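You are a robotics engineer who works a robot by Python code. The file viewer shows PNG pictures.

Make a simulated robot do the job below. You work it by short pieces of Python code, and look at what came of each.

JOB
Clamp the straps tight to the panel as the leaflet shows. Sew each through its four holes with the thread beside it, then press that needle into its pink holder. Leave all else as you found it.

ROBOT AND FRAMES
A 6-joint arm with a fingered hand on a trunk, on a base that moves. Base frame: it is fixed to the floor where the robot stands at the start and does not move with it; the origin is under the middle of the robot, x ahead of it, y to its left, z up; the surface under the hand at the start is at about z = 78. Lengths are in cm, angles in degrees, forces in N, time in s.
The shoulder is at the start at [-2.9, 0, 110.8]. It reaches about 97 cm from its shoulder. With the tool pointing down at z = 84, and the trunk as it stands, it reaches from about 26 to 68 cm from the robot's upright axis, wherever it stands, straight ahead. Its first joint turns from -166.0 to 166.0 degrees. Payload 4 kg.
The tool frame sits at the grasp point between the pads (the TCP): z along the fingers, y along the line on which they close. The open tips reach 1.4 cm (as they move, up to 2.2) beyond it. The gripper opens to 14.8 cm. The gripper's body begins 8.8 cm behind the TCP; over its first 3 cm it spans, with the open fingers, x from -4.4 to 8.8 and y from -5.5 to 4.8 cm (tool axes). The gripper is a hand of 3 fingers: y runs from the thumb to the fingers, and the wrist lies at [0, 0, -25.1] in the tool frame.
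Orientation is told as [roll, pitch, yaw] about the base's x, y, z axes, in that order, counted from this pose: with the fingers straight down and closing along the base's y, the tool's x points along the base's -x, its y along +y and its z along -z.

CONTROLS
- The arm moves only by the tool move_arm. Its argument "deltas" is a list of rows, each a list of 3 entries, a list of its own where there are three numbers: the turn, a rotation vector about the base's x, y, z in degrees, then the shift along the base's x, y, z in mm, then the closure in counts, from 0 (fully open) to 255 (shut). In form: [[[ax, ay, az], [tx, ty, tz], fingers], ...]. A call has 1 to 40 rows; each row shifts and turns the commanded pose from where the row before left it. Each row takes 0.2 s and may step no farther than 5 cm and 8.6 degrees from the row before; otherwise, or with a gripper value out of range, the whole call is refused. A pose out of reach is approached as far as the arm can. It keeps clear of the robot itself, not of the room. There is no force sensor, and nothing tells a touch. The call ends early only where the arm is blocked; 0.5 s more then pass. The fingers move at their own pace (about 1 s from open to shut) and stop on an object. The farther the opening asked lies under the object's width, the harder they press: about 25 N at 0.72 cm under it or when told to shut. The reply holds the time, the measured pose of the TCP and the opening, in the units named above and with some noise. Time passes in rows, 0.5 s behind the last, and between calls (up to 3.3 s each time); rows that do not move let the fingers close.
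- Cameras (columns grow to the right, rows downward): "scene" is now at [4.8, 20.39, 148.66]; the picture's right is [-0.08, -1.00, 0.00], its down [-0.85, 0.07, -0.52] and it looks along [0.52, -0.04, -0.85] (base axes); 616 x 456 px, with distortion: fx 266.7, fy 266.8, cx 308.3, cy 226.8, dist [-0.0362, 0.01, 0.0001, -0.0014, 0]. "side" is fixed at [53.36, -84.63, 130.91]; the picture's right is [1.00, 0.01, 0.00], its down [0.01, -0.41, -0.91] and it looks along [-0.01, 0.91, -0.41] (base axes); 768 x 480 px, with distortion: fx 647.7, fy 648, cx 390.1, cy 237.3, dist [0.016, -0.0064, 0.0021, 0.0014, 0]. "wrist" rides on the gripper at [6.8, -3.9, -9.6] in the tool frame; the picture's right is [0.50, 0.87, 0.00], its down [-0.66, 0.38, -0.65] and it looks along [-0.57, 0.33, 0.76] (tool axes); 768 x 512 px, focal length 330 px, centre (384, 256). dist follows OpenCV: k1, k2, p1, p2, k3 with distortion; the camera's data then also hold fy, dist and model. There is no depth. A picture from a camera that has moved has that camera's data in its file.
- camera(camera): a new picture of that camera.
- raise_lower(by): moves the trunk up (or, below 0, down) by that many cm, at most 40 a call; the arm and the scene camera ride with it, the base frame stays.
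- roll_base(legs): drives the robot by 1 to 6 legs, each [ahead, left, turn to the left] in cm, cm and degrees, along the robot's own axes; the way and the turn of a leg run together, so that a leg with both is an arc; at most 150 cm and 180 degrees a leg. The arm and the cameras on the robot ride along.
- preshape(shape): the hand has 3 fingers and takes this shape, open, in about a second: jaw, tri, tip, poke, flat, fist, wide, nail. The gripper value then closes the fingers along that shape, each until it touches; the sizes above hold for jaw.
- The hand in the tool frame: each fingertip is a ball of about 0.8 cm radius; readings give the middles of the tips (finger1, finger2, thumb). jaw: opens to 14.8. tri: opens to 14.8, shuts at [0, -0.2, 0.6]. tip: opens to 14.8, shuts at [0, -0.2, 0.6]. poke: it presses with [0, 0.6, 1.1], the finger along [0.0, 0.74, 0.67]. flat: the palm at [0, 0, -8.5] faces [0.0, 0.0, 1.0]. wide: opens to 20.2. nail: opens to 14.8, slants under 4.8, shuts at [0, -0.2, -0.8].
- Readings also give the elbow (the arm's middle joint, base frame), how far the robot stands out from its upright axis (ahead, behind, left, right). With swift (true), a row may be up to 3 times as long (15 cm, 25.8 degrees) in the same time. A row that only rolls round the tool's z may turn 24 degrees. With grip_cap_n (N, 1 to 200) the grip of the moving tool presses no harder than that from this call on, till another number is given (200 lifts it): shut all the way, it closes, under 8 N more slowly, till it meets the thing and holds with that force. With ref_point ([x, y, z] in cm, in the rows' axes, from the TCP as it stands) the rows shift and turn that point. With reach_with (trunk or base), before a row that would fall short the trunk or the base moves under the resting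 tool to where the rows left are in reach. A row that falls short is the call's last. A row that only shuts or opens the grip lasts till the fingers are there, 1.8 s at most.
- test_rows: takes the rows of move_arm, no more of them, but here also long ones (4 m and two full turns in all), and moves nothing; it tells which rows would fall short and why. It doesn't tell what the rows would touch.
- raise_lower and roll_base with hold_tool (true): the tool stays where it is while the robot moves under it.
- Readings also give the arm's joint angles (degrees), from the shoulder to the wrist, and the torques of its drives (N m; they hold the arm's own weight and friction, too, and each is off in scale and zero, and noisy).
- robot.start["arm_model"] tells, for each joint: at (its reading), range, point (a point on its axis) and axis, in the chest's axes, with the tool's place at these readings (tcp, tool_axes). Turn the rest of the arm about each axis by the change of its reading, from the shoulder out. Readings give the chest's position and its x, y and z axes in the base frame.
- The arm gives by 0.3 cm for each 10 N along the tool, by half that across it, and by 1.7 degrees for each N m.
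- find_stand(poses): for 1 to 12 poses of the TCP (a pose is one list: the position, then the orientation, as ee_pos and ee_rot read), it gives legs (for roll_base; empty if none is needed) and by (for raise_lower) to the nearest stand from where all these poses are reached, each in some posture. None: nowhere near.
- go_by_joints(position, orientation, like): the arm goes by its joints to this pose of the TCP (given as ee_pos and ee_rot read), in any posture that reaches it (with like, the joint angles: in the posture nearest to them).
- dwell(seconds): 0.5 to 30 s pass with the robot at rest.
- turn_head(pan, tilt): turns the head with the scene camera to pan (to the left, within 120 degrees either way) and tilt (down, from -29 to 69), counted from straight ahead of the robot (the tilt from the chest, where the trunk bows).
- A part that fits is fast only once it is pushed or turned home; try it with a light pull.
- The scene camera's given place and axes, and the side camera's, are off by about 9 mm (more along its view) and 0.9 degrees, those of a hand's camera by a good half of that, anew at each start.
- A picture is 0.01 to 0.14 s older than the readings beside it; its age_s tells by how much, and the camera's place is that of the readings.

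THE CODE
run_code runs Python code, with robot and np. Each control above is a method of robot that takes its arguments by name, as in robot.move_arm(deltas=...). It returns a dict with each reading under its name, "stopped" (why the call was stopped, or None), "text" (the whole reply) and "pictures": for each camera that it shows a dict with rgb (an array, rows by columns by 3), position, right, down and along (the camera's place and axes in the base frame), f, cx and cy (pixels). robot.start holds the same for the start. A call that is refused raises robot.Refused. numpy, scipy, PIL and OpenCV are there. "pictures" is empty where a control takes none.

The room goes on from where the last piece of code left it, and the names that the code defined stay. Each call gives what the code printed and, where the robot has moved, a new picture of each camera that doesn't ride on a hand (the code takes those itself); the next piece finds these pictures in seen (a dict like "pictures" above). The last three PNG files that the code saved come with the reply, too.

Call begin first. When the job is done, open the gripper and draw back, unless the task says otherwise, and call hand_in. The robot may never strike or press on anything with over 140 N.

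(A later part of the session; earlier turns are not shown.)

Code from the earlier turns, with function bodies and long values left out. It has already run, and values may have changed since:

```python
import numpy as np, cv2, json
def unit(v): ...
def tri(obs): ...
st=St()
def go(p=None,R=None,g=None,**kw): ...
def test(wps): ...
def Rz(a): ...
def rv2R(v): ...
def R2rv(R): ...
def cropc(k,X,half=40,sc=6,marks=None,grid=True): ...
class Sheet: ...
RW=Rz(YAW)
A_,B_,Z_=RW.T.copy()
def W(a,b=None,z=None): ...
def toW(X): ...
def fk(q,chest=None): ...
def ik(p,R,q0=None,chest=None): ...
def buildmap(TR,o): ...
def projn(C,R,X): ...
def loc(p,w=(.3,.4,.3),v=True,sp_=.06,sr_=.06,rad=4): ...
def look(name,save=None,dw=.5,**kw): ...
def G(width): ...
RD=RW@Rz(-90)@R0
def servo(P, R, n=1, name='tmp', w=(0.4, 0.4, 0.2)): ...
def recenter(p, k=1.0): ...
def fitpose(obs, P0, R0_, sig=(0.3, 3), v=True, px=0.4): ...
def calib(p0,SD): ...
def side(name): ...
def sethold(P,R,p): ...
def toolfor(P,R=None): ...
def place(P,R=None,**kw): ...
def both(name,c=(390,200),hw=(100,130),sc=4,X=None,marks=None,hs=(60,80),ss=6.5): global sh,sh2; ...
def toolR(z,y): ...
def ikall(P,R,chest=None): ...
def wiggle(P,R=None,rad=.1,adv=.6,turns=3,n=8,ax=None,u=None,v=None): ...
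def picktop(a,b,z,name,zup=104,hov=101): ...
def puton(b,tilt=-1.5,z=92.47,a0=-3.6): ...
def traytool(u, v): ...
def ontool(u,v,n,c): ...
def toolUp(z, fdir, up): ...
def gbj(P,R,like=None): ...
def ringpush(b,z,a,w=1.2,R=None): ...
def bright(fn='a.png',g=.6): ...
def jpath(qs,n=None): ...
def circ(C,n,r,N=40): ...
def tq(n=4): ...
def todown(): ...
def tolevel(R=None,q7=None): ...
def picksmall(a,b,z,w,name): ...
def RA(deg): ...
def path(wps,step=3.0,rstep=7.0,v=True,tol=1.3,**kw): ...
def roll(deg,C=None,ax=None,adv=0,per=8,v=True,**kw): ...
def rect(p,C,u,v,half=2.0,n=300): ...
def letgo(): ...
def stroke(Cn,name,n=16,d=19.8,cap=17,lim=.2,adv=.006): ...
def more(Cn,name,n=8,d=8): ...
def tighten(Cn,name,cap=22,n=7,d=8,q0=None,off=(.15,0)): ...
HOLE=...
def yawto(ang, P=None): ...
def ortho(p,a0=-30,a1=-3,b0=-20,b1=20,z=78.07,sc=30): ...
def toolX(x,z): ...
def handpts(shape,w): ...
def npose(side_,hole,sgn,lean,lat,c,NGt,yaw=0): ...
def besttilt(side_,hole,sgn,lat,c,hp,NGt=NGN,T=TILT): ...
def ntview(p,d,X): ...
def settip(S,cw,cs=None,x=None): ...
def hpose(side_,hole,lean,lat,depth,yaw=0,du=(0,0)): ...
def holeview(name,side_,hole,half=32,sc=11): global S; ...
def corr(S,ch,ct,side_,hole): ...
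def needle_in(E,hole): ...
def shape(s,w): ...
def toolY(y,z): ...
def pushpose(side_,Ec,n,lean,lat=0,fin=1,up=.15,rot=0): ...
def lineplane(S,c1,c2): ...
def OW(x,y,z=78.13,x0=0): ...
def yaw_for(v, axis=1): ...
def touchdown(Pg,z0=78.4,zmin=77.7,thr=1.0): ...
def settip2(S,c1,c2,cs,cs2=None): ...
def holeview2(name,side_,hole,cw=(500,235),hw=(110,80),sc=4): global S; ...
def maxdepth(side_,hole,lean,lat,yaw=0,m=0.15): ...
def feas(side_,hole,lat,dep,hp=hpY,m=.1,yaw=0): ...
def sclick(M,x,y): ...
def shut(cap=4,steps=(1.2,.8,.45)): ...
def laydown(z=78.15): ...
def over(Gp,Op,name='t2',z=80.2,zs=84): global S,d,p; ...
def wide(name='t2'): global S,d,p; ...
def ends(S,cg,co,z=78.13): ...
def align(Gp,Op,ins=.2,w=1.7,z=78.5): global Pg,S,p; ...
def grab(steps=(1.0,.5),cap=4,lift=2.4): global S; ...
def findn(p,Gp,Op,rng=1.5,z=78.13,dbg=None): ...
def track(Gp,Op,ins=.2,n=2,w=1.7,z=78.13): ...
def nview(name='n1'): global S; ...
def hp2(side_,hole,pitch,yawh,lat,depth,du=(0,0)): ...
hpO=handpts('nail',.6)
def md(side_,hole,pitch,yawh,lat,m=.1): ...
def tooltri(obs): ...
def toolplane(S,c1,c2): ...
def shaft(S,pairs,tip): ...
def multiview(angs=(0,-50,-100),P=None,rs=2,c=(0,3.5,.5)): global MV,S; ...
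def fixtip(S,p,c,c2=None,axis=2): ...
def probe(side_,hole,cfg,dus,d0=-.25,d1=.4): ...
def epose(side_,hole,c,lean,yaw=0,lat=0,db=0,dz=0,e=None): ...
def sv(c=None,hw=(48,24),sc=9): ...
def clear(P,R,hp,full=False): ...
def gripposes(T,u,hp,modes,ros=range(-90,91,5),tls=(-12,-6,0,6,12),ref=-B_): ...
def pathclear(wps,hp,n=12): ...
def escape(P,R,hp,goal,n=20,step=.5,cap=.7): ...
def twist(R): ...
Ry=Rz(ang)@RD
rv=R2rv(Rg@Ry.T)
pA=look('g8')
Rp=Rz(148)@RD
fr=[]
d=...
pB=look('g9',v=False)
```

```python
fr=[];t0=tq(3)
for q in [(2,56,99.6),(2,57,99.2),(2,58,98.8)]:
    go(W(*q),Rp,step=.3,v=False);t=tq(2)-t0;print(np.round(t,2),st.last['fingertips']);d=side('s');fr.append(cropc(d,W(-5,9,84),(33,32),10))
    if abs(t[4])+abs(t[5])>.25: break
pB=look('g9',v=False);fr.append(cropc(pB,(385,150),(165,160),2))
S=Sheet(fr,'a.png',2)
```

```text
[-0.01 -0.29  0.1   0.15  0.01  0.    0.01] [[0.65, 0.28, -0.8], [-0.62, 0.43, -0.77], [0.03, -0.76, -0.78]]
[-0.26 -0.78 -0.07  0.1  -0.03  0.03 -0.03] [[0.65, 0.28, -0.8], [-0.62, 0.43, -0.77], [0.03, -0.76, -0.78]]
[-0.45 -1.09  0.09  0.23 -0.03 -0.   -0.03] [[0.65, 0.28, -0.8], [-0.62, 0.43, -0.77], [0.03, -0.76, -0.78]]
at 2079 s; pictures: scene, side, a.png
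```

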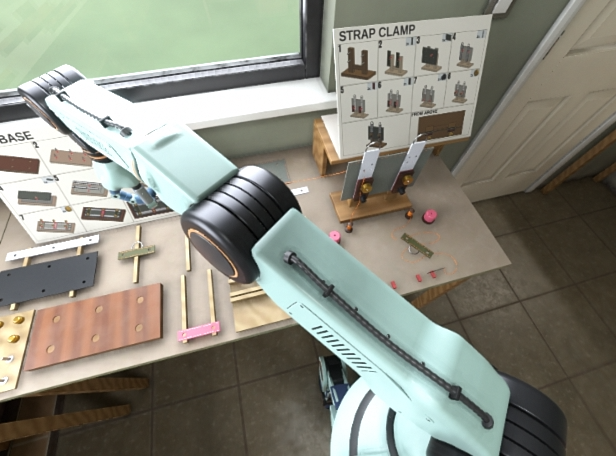

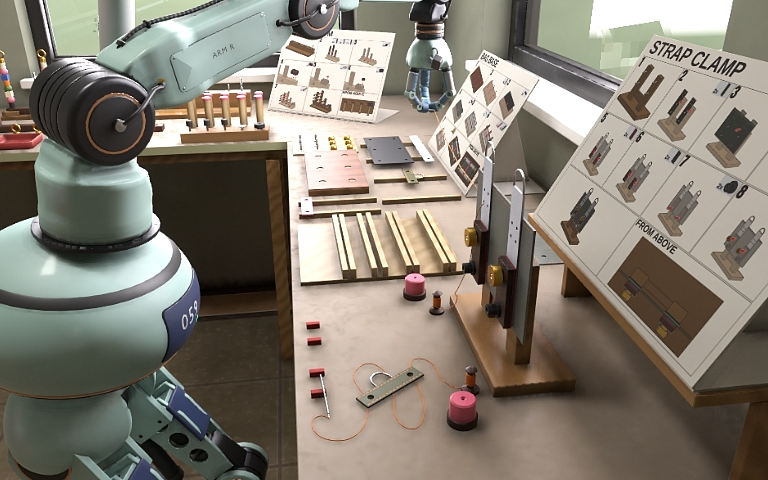

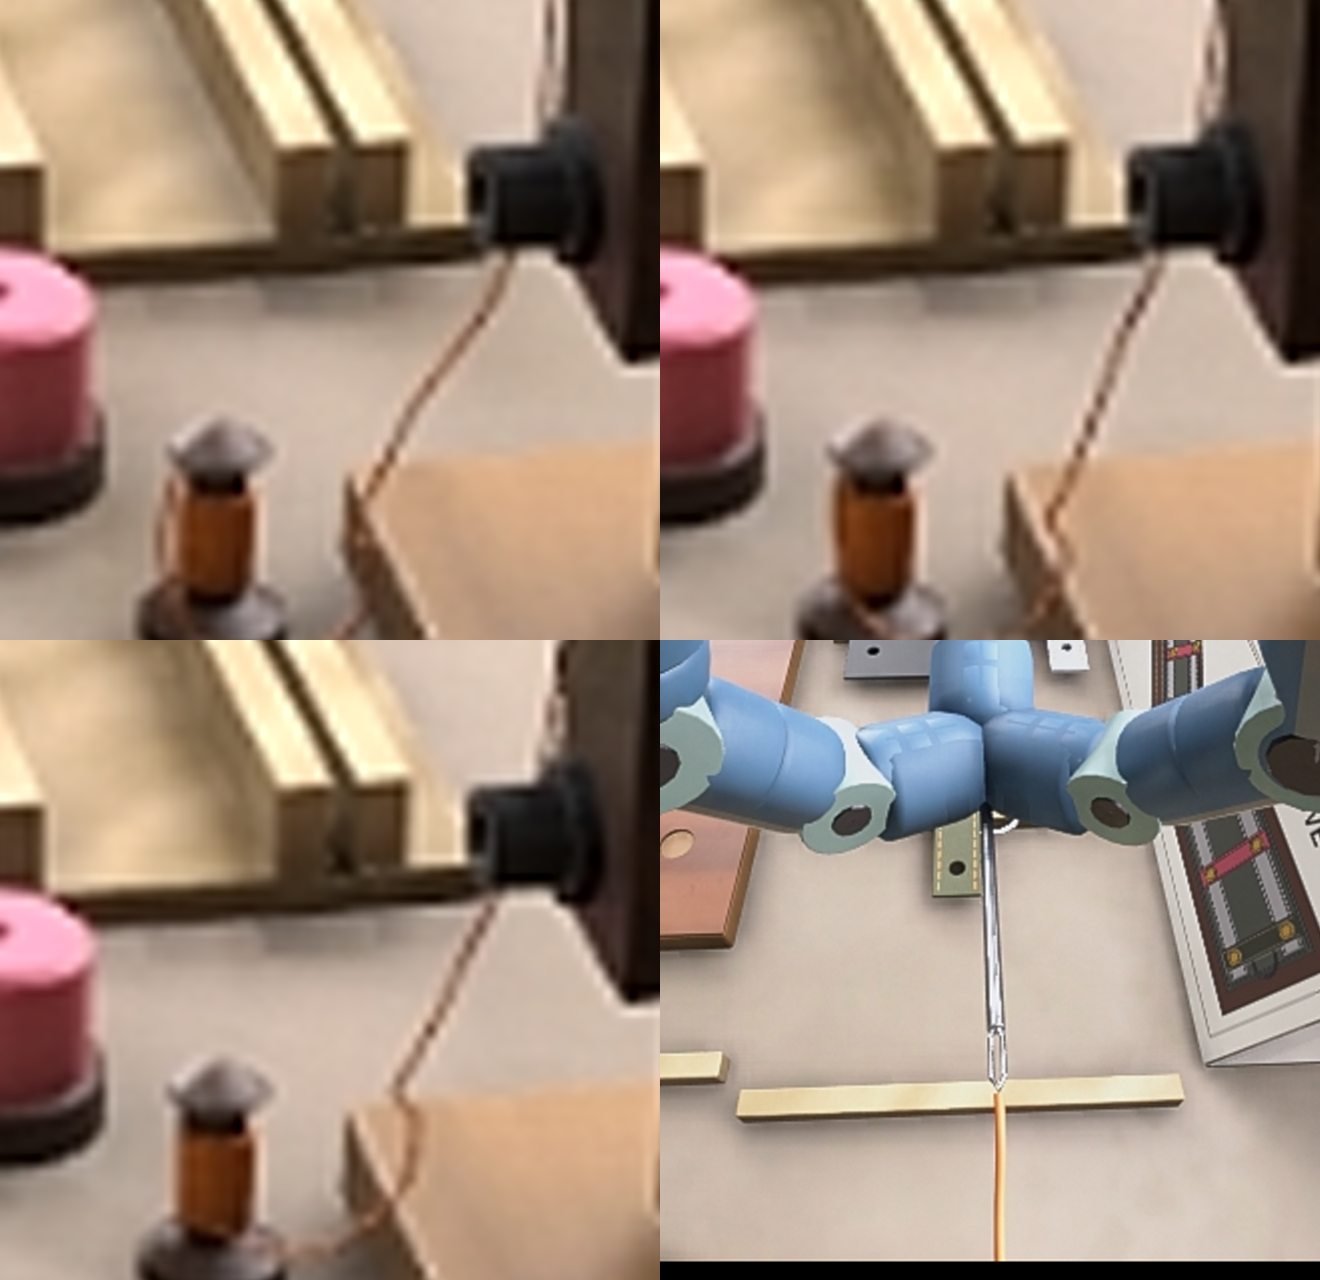

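```python
Rq=rv2R(A_*np.radians(14))@Rp;print(np.round(-Rq[:,2]@RW,2),test([(W(2,58.5,100),Rq),(W(2,63,100),Rq)]))
go(W(2,58.3,100),Rq,step=.5,rstep=2,v=False);fr=[];t0=tq(2)
for b_ in (60,61.2,62.2):
    go(W(2,b_,100),Rq,step=.3,v=False);t=tq(2)-t0;print(np.round(t,2),st.last['fingertips']);d=side('s');fr.append(cropc(d,W(-5,9,84),(33,32),10))
    if abs(t[4])+abs(t[5])>.25: break
pB=look('g9',v=False);fr.append(cropc(pB,(385,150),(165,160),2))
S=Sheet(fr,'a.png',2)
```

```text
[ 0.   -0.24  0.97] every row is in reach
fingertips at the last pose, as now bent (base frame): [[58.3, 57.3, 100.4], [58.7, 58.5, 100.7], [59.5, 57.6, 100.4]]
[-0.11 -0.19  0.05  0.14 -0.02 -0.03  0.01] [[0.65, 0.28, -0.8], [-0.62, 0.43, -0.77], [0.03, -0.76, -0.78]]
[-0.5  -0.32  0.01  0.17  0.    0.    0.01] [[0.65, 0.28, -0.8], [-0.62, 0.43, -0.77], [0.03, -0.76, -0.78]]
[-0.38 -0.73  0.03  0.39 -0.01 -0.01  0.02] [[0.65, 0.28, -0.8], [-0.62, 0.43, -0.77], [0.03, -0.76, -0.78]]
at 2090 s; pictures: scene, side, a.png
```

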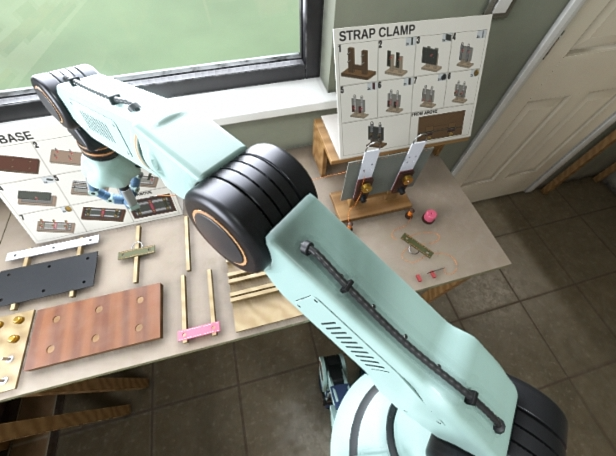

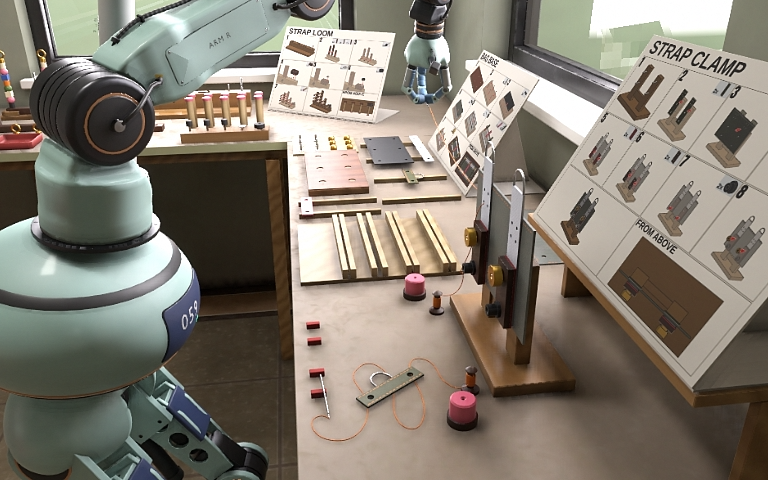

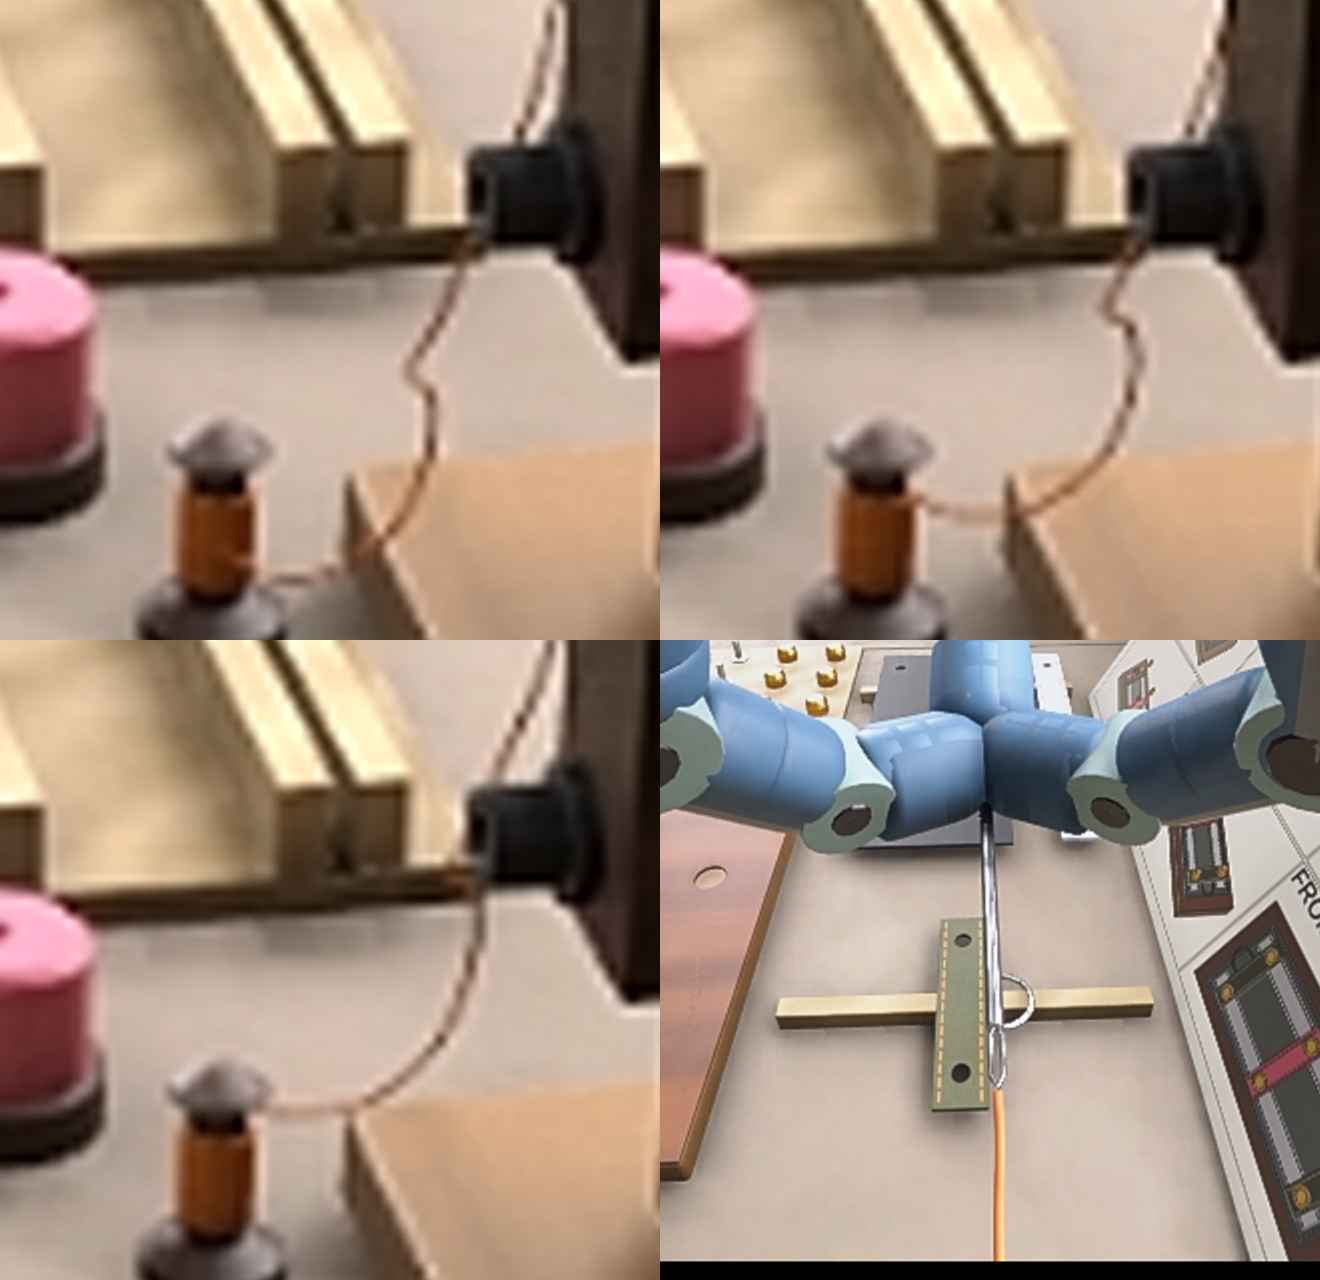

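```python
go(W(2,56,103),Rp,step=1,rstep=3,v=False)
go(W(3,30,112),Rp,step=1.5,v=False)
go(W(9,17,113),Rz(60)@RD,step=1,rstep=3,v=False)
a33=np.array([np.cos(np.radians(330)),np.sin(np.radians(330)),0]);st.ng=-a33*.2+[0,0,-.2];st.nt=st.ng+a33*7.15
def nview(name='n1',cw=None):
    global S
    p=look(name);d=side(name+'s');mk=[p['TP']+p['TR']@(st.nt*t+st.ng*(1-t)) for t in (1,.8,.6,.4)]
    S=Sheet([cropc(p,mk[1],(110,80),4,marks=mk),cropc(d,mk[2],(27.5,20),16,marks=mk)],'a.png');return p
p=nview()
```

```text
loc n 10 corr [-0.08  0.08 -0.11  0.07  0.05 -0.  ] tool W [  8.79  17.32 112.65] vs cmd [-0.21  0.32 -0.35] [ 0.09 -0.04  0.45]
at 2103 s; pictures: scene, side, a.png
```

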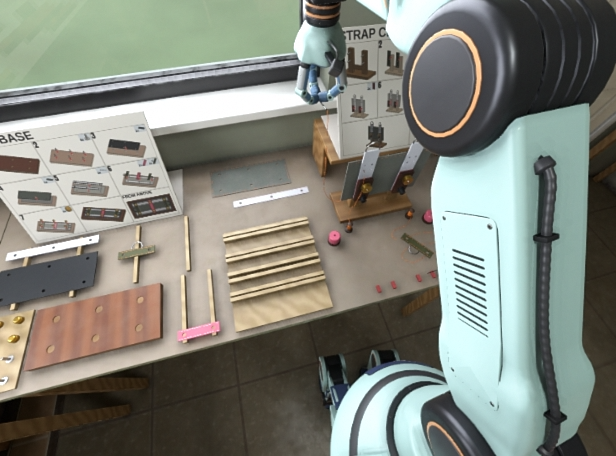

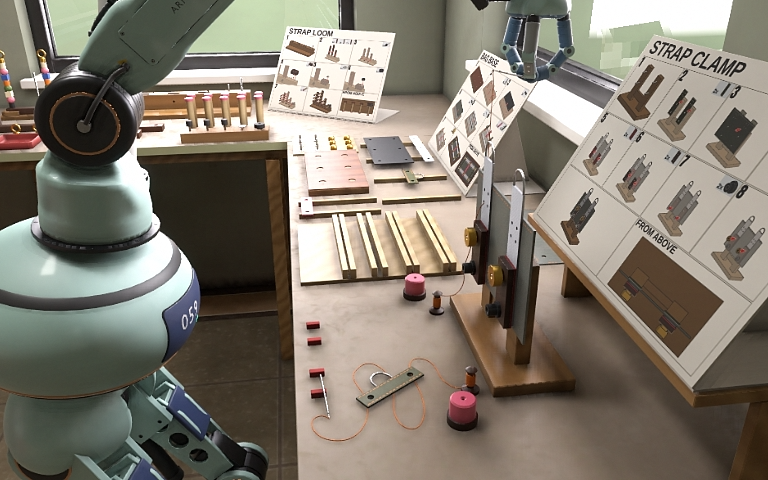

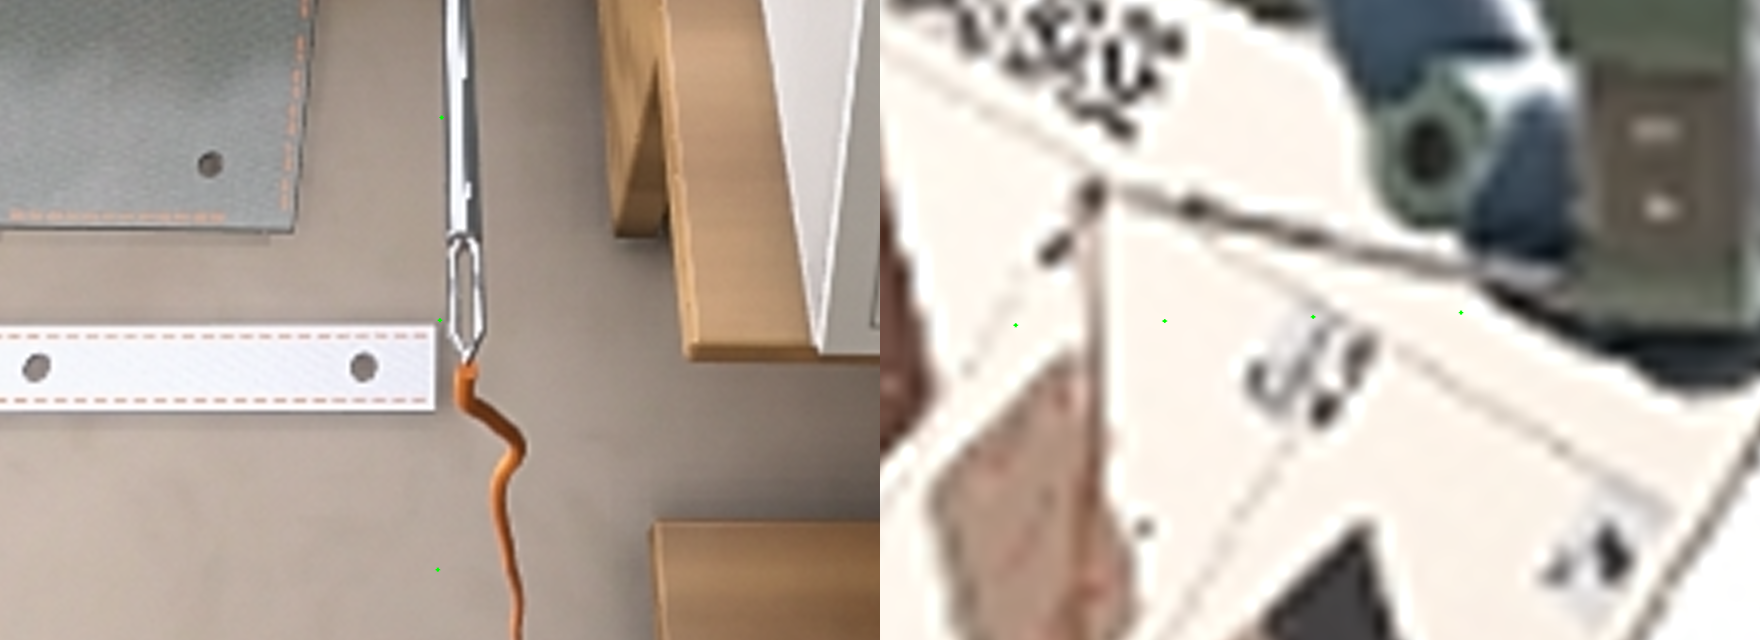

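```python
def setn(S,p,cw,cs,cw2,cs2):
    X,e=tri([S(*cw),S(*cs)]);st.nt=p['TR'].T@(X-p['TP'])
    n1=lineplane(S,cw,cw2)[1];n2=lineplane(S,cs,cs2)[1];dd=p['TR'].T@unit(np.cross(n1,n2));dd*=np.sign(dd@st.nt)
    st.ng=st.nt-dd*7.15;print('lead',st.nt,e,'held',st.ng,'pitch up %.1f'%np.degrees(np.arcsin(-dd[2])),'dir %.1f'%np.degrees(np.arctan2(dd[1],dd[0])))
setn(S,p,(466,362),(1095,186),(458,0),(1470,272))
h=HOLE['L']['ui']
for dep in (-1,-.3,1,2,3,3.5,3.9,4.2):
    print(dep,[(pt,round(clear(*hp2(1,h,pt,0,0,dep),hpO),2)) for pt in (0,-4,-8,-12,-16)])
P,R=hp2(1,h,0,0,0,-.3);print(toW(P),clear(P,R,hpO,full=True),R[:,2]@RW)
```

```text
lead [ 5.3  -3.23 -1.49] [array([ 1.3, -5.3]), array([ 0.8, -0.2])] held [-0.65  0.35  0.18] pitch up 13.5 dir -31.1
-1 [(0, np.float64(0.57)), (-4, np.float64(0.09)), (-8, np.float64(-0.51)), (-12, np.float64(-0.92)), (-16, np.float64(-0.92))]
-0.3 [(0, np.float64(0.55)), (-4, np.float64(0.74)), (-8, np.float64(0.15)), (-12, np.float64(-0.45)), (-16, np.float64(-0.92))]
1 [(0, np.float64(-0.09)), (-4, np.float64(0.08)), (-8, np.float64(0.44)), (-12, np.float64(0.79)), (-16, np.float64(0.26))]
2 [(0, np.float64(0.0)), (-4, np.float64(-0.05)), (-8, np.float64(0.0)), (-12, np.float64(0.25)), (-16, np.float64(0.65))]
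3 [(0, np.float64(0.07)), (-4, np.float64(0.15)), (-8, np.float64(0.12)), (-12, np.float64(0.12)), (-16, np.float64(0.24))]
3.5 [(0, np.float64(-0.28)), (-4, np.float64(-0.18)), (-8, np.float64(-0.06)), (-12, np.float64(0.06)), (-16, np.float64(0.17))]
3.9 [(0, np.float64(-0.49)), (-4, np.float64(-0.47)), (-8, np.float64(-0.39)), (-12, np.float64(-0.3)), (-16, np.float64(-0.18))]
4.2 [(0, np.float64(-0.79)), (-4, np.float64(-0.68)), (-8, np.float64(-0.56)), (-12, np.float64(-0.47)), (-16, np.float64(-0.4))]
[ 6.79  5.31 99.22] (np.float64(0.55), array([  3.12,  -1.8 , -10.  ,   1.3 ]), array([ -0.85,  -0.45,   4.45,   7.85, 104.  , 106.9 ]), np.float64(1.31), array([-2.78,  1.6 , -1.32,  0.8 ])) [ 0.23  0.   -0.97]
at 2103 s; pictures: none, as the robot has not moved
```

```python
st.nt=np.array([5.4,-3.28,-1.49]);st.ng=np.array([-.55,.3,.18])
cfg=(-3,0,0);P,R=hp2(1,h,*cfg,-1.0)
wp=[(P+Z_*12+B_*3+A_*.5,R),(P+Z_*4+A_*.5,R),(P,R)];print(pathclear(wp,hpO),test(wp))
path([(a,b,None) for a,b in wp],step=1,rstep=2.5)
def bview(name='hb',hole=None):
    global S
    hole=h if hole is None else hole
    p=look(name);d=side(name+'s');H=W(.1,*hole);T=p['TP']+p['TR']@st.nt
    print('lead W',np.round(toW(T),2),'hole',np.round(toW(H),2),st.last['fingertips'])
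    mk=[W(.1,*x) for k in HOLE for x in HOLE[k].values()]+[p['TP']+p['TR']@(st.nt*t+st.ng*(1-t)) for t in (1,.8,.6,.4)]
    S=Sheet([cropc(p,H+A_*1.5,(110,80),4,marks=mk),cropc(d,H+A_*2,(27.5,20),16,marks=mk)],'a.png');return p
p=bview()
```

```text
[np.float64(5.41), np.float64(1.75), np.float64(0.12)] every row is in reach
fingertips at the last pose, as now bent (base frame): [[73.3, 2.7, 99.1], [74.5, 2.4, 99.3], [73.6, 1.5, 99.1]]
t2108 pos [74.09  2.28 98.33] rot [  5.4  -9.1 -21.6] err [-0.1   0.33 -0.5 ] [-0.1  -0.06  0.3 ] w 0.02 q [-1.8, 28.1, 0.0, 86.4, 1.6, 46.6, -68.3] 
loc n 0 corr [0. 0. 0. 0. 0. 0.] tool W [ 7.55  5.59 98.5 ] vs cmd [-0.03  0.28 -0.33] [-0.06 -0.02  0.22]
lead W [ 1.06  5.54 98.81] hole [ 0.1   5.28 99.22] [[0.65, 0.28, -0.8], [-0.62, 0.43, -0.77], [0.03, -0.76, -0.78]]
at 2109 s; pictures: scene, side, a.png
```

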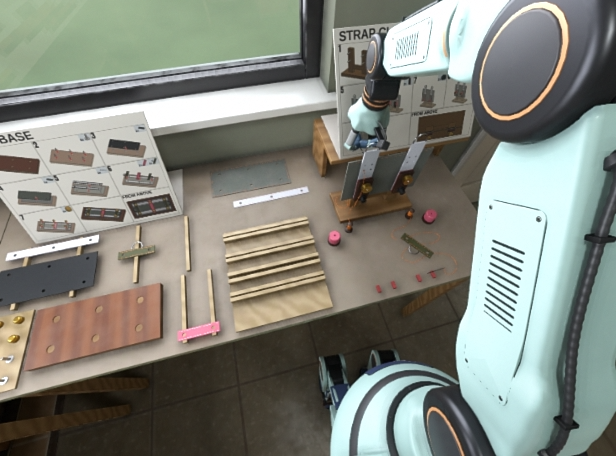

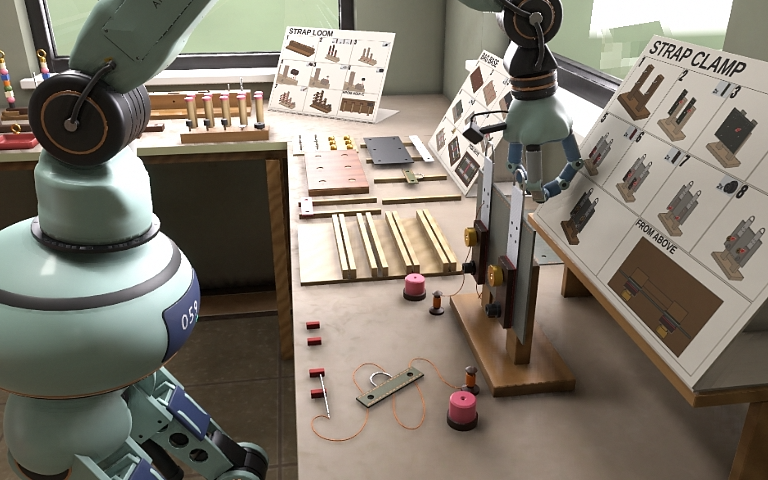

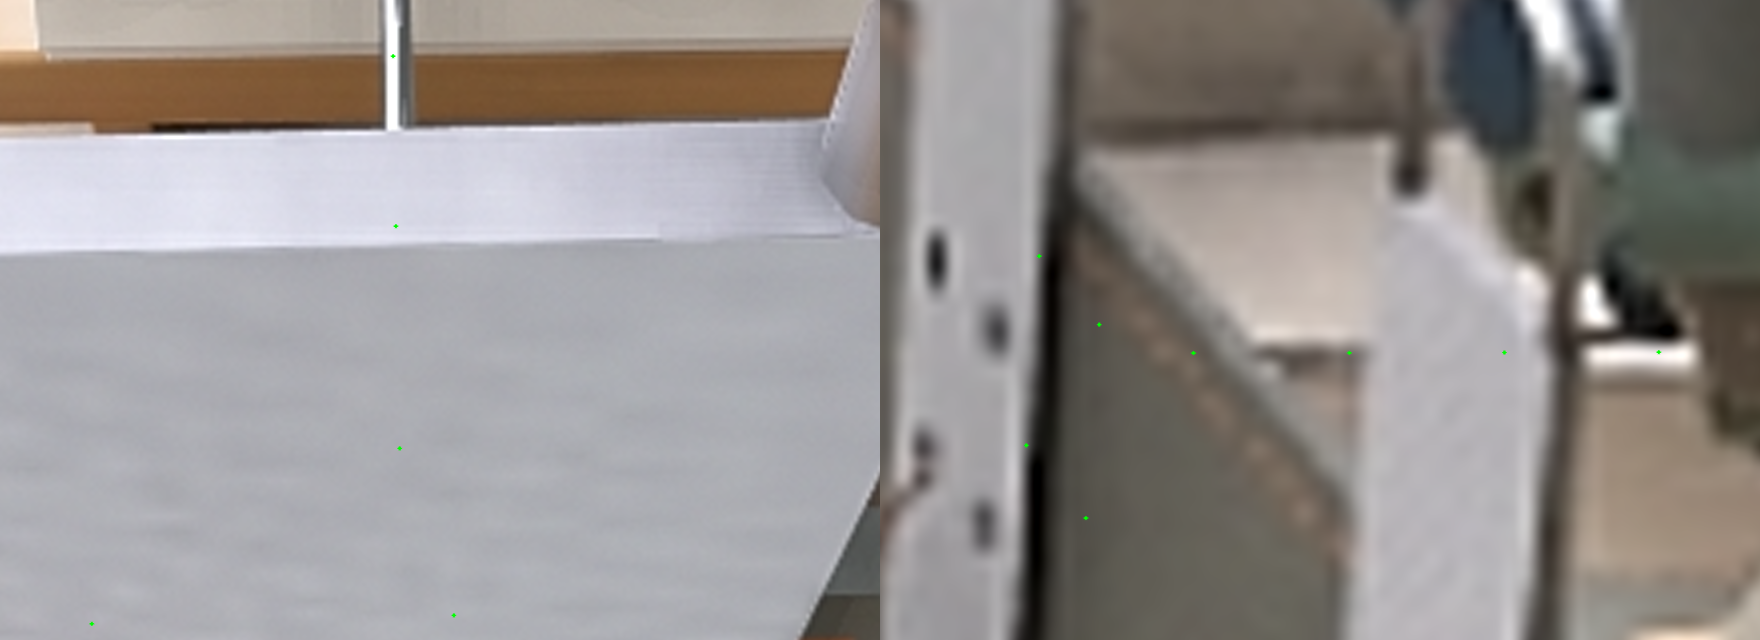

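```python
du=(-.26,.38)
go(*hp2(1,h,*cfg,-.4,du=du),step=.3,v=False)
p=look('hb');d=side('hbs');T=p['TP']+p['TR']@st.nt;print('lead',toW(T))
mk=[W(-.82,*x) for x in HOLE['L'].values()]+[W(.1,*h)]+[p['TP']+p['TR']@(st.nt*t+st.ng*(1-t)) for t in (1,.8,.6,.4)]+[W(-.82,b_,104) for b_ in (4.25,8.05)]
S=Sheet([cropc(p,(384,160),(220,160),2,marks=mk),cropc(d,W(2.1,*h),(27.5,20),16,marks=mk)],'a.png')
```

```text
loc n 0 corr [0. 0. 0. 0. 0. 0.] tool W [ 6.88  5.3  98.92] vs cmd [-0.11  0.26 -0.32] [-0.06 -0.03  0.19]
lead [ 0.39  5.25 99.23]
at 2110 s; pictures: scene, side, a.png
```

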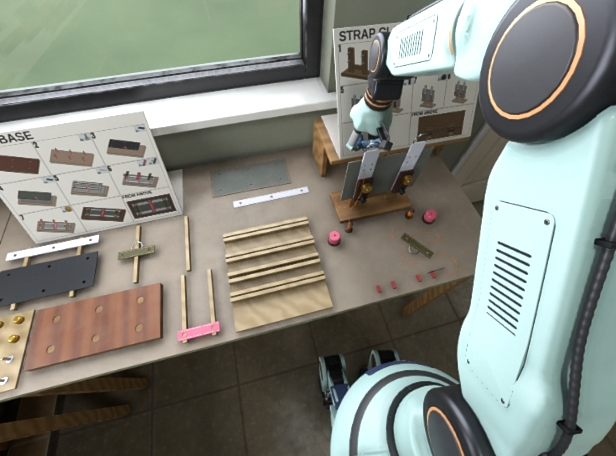

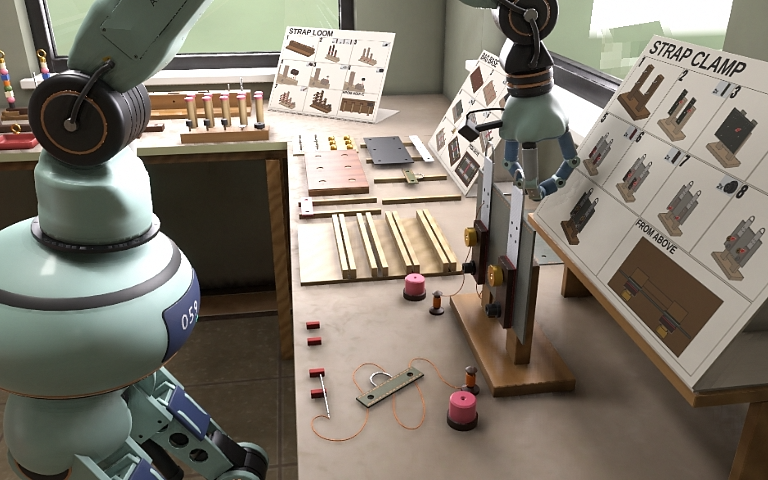

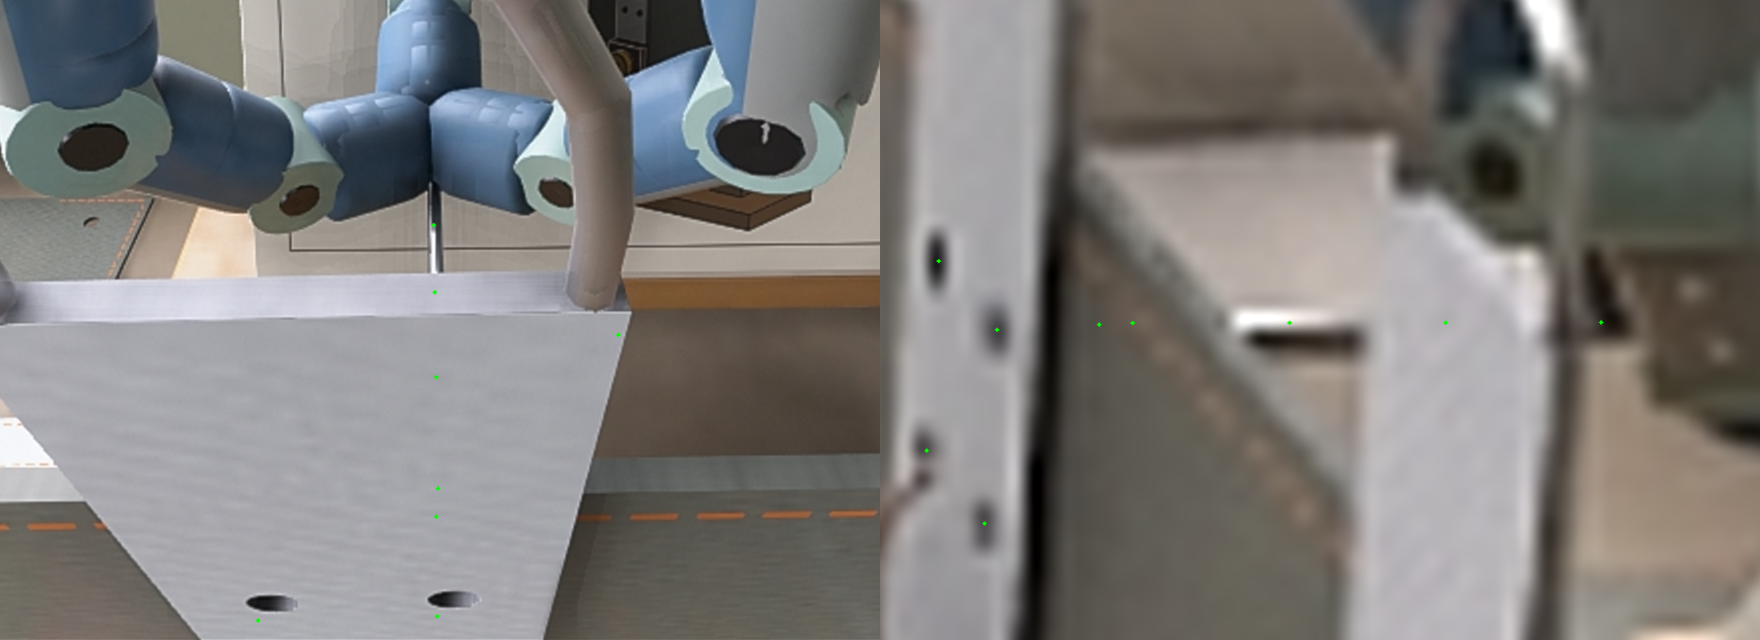

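```python
def probe(side_,hole,cfg,dus,d0=-.35,deps=(0,.15,.3,.5,.75),thr=.9):
    for du in dus:
        go(*hp2(side_,hole,*cfg,d0,du=du),step=.25,v=False);t0=tq(2);ok=True;fs=[]
        for dep in deps:
            go(*hp2(side_,hole,*cfg,dep,du=du),step=.15,v=False);t=np.array(st.last['joint torques'])-t0
            f=np.hypot(t[5],t[4]*.5)/.25;fs.append(round(float(f),1))
            if f>thr: ok=False;break
        print('du',du,'depth',dep,'F',fs)
        if ok: return du
        go(*hp2(side_,hole,*cfg,d0,du=du),step=.25,v=False)
    return None
def bview2():
    global S,p
    p=look('hb');d=side('hbs');T=p['TP']+p['TR']@st.nt;print('lead',toW(T),st.last['fingertips'])
    mk=[W(-.82,*x) for k in HOLE for x in HOLE[k].values()]+[p['TP']+p['TR']@(st.nt*t+st.ng*(1-t)) for t in (1,.8,.6,.4)]
    S=Sheet([cropc(p,(384,160),(220,160),2,marks=mk),cropc(d,W(0,*h),(27.5,20),16,marks=mk)],'a.png')
du=probe(1,h,cfg,[(-.41,.5)])
bview2()
```

```text
du (-0.41, 0.5) depth 0.15 F [0.1, 2.6]
loc n 0 corr [0. 0. 0. 0. 0. 0.] tool W [ 6.79  5.07 99.04] vs cmd [-0.14  0.17 -0.33] [-0.08 -0.06  0.18]
lead [ 0.31  5.02 99.34] [[0.63, 0.2, -0.76], [-0.5, 0.37, -1.01], [0.03, -0.76, -0.78]]
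at 2115 s; pictures: scene, side, a.png
```

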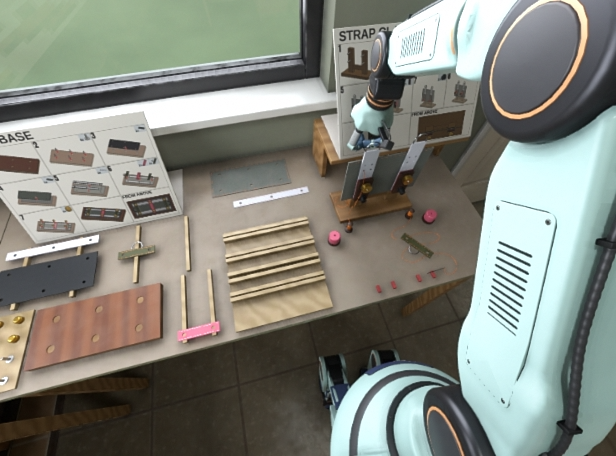

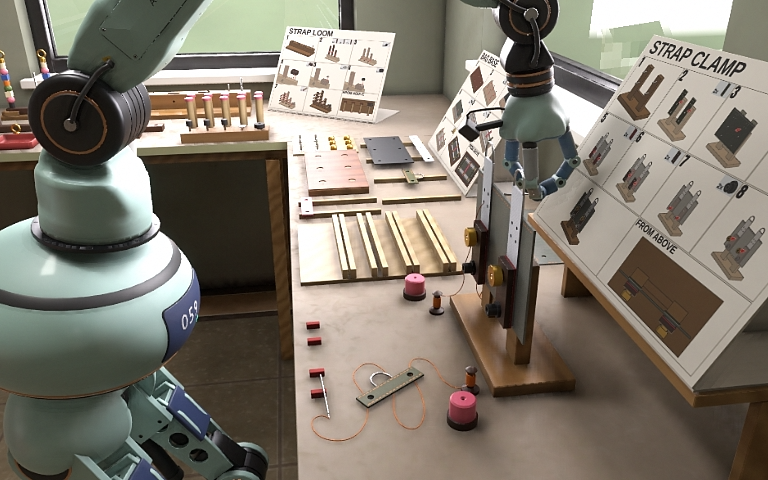

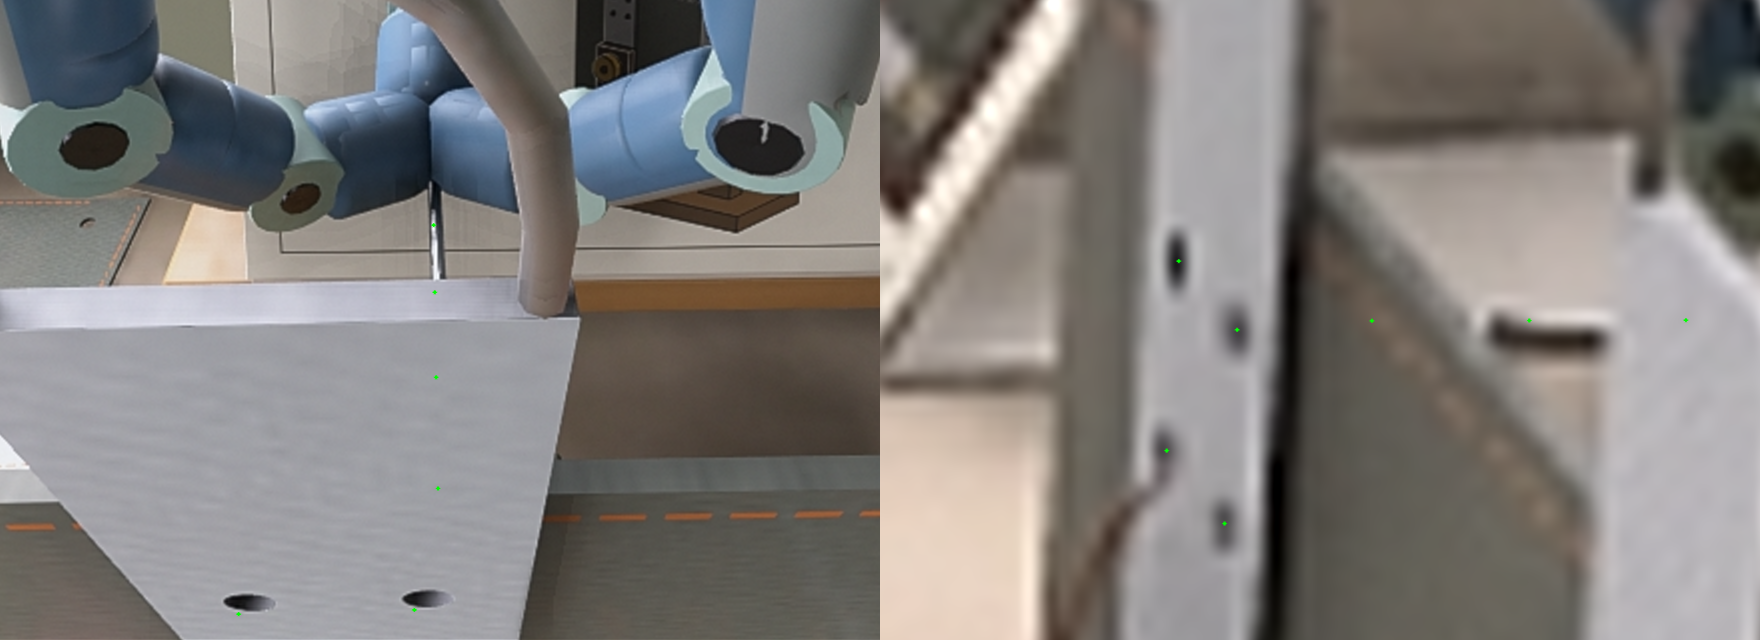

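```python
du=probe(1,h,cfg,[(-.23,.5)])
bview2()
```

```text
du (-0.23, 0.5) depth 0.75 F [0.4, 0.1, 0.1, 0.2, 0.1]
loc n 0 corr [0. 0. 0. 0. 0. 0.] tool W [ 5.73  5.25 99.15] vs cmd [-0.11  0.18 -0.27] [-0.09 -0.06  0.24]
lead [-0.76  5.2  99.46] [[0.63, 0.2, -0.76], [-0.5, 0.37, -1.01], [0.03, -0.76, -0.78]]
at 2120 s; pictures: scene, side, a.png
```

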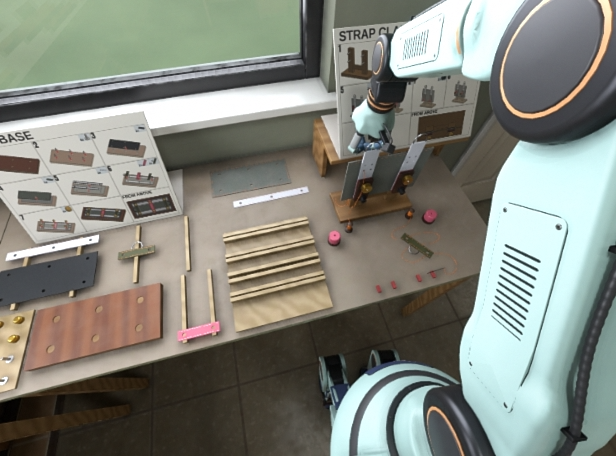

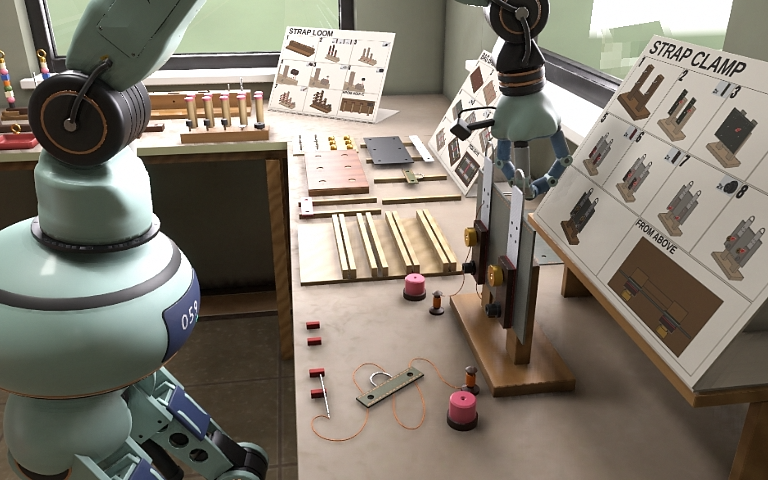

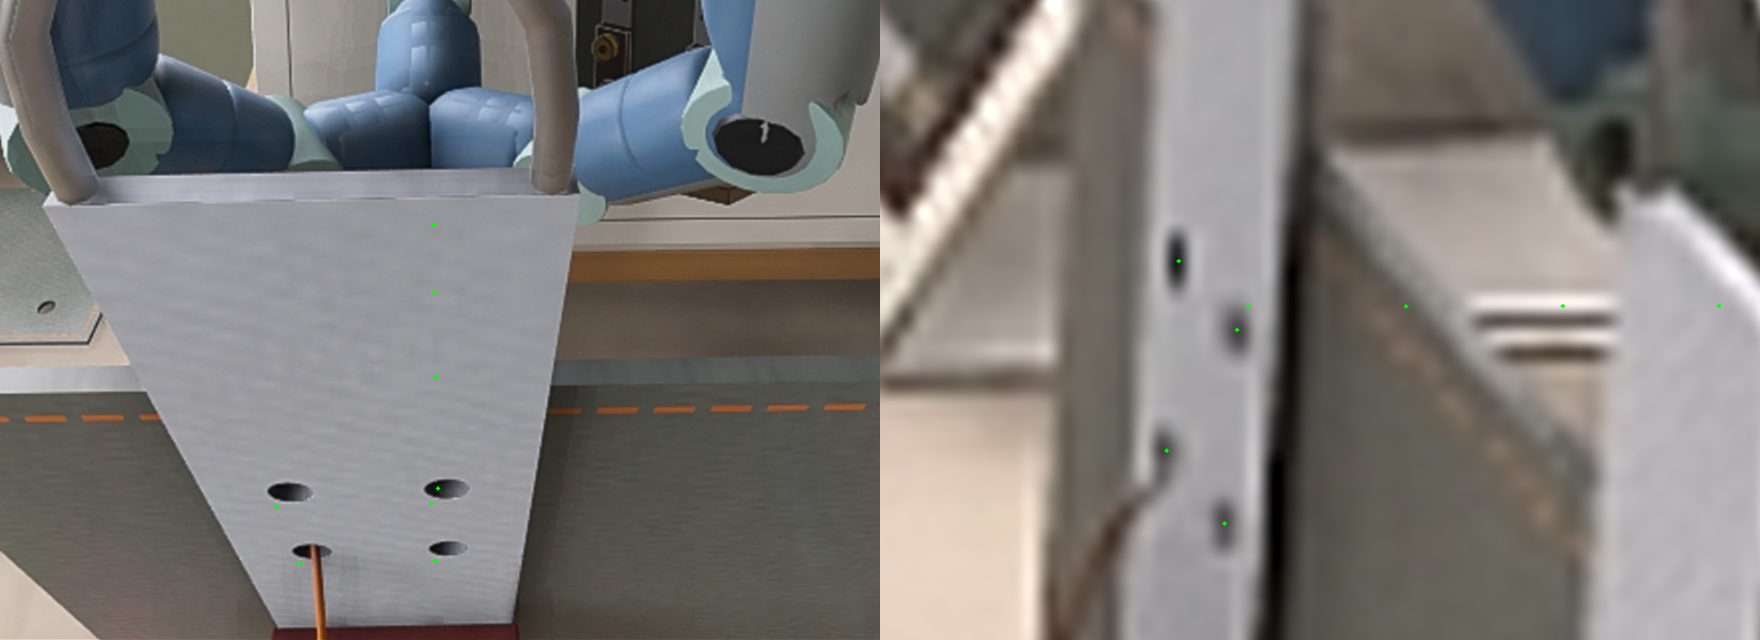

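```python
pin=np.array([.39,-.22,-.1])
for c in (4.5,3.5,3,2.5,2.2,2,1.8): print(c,[(l,round(clear(*epose(1,h,c,l,-120,0,0,0,pin),hpO),2)) for l in (-8,-4,0,4,8,12,16)])
def slide(wps,thr=1.2,step=.2,rstep=1.2):
    t0=tq(1);fs=[]
    for P1,R1 in wps:
        p0,R0_=st.p.copy(),st.R.copy();rv_=R2rv(R1@R0_.T);n=int(np.ceil(max(np.linalg.norm(P1-p0)/(step*2),np.degrees(np.linalg.norm(rv_))/(rstep*2))))
        for i in range(1,n+1):
            go(p0+(P1-p0)*i/n,rv2R(rv_*i/n)@R0_,step=step,rstep=rstep,v=False);t=np.array(st.last['joint torques'])-t0;fs.append(round(float(t[5]/.25),1))
            if abs(fs[-1])>thr: print('STOP force',fs,np.round(t,2));return False
    print('F6',fs);return True
slide([epose(1,h,4.4,-8,-120,0,-.22,.33,pin),epose(1,h,3.5,-5,-120,0,-.22,.3,pin)],thr=2.)
bview2()
```

```text
4.5 [(-8, np.float64(0.47)), (-4, np.float64(1.02)), (0, np.float64(1.44)), (4, np.float64(1.01)), (8, np.float64(0.6)), (12, np.float64(0.21)), (16, np.float64(-0.16))]
3.5 [(-8, np.float64(0.39)), (-4, np.float64(0.69)), (0, np.float64(1.09)), (4, np.float64(1.56)), (8, np.float64(1.48)), (12, np.float64(1.09)), (16, np.float64(0.72))]
3 [(-8, np.float64(0.42)), (-4, np.float64(0.68)), (0, np.float64(0.94)), (4, np.float64(1.08)), (8, np.float64(1.22)), (12, np.float64(1.34)), (16, np.float64(1.15))]
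2.5 [(-8, np.float64(0.14)), (-4, np.float64(0.33)), (0, np.float64(0.47)), (4, np.float64(0.61)), (8, np.float64(0.74)), (12, np.float64(0.84)), (16, np.float64(0.95))]
2.2 [(-8, np.float64(-0.09)), (-4, np.float64(0.05)), (0, np.float64(0.2)), (4, np.float64(0.34)), (8, np.float64(0.44)), (12, np.float64(0.55)), (16, np.float64(0.66))]
2 [(-8, np.float64(-0.28)), (-4, np.float64(-0.12)), (0, np.float64(0.03)), (4, np.float64(0.14)), (8, np.float64(0.24)), (12, np.float64(0.35)), (16, np.float64(0.46))]
1.8 [(-8, np.float64(-0.47)), (-4, np.float64(-0.3)), (0, np.float64(-0.16)), (4, np.float64(-0.06)), (8, np.float64(0.05)), (12, np.float64(0.16)), (16, np.float64(0.27))]
F6 [0.1, 0.2, 0.2, 0.3, 0.7, 0.3]
loc n 0 corr [0. 0. 0. 0. 0. 0.] tool W [ 4.01  5.25 99.12] vs cmd [-0.05  0.19 -0.34] [ 0.03 -0.03  0.22]
lead [ -2.42   5.08 100.05] [[0.63, 0.2, -0.76], [-0.5, 0.37, -1.01], [0.03, -0.76, -0.78]]
at 2126 s; pictures: scene, side, a.png
```

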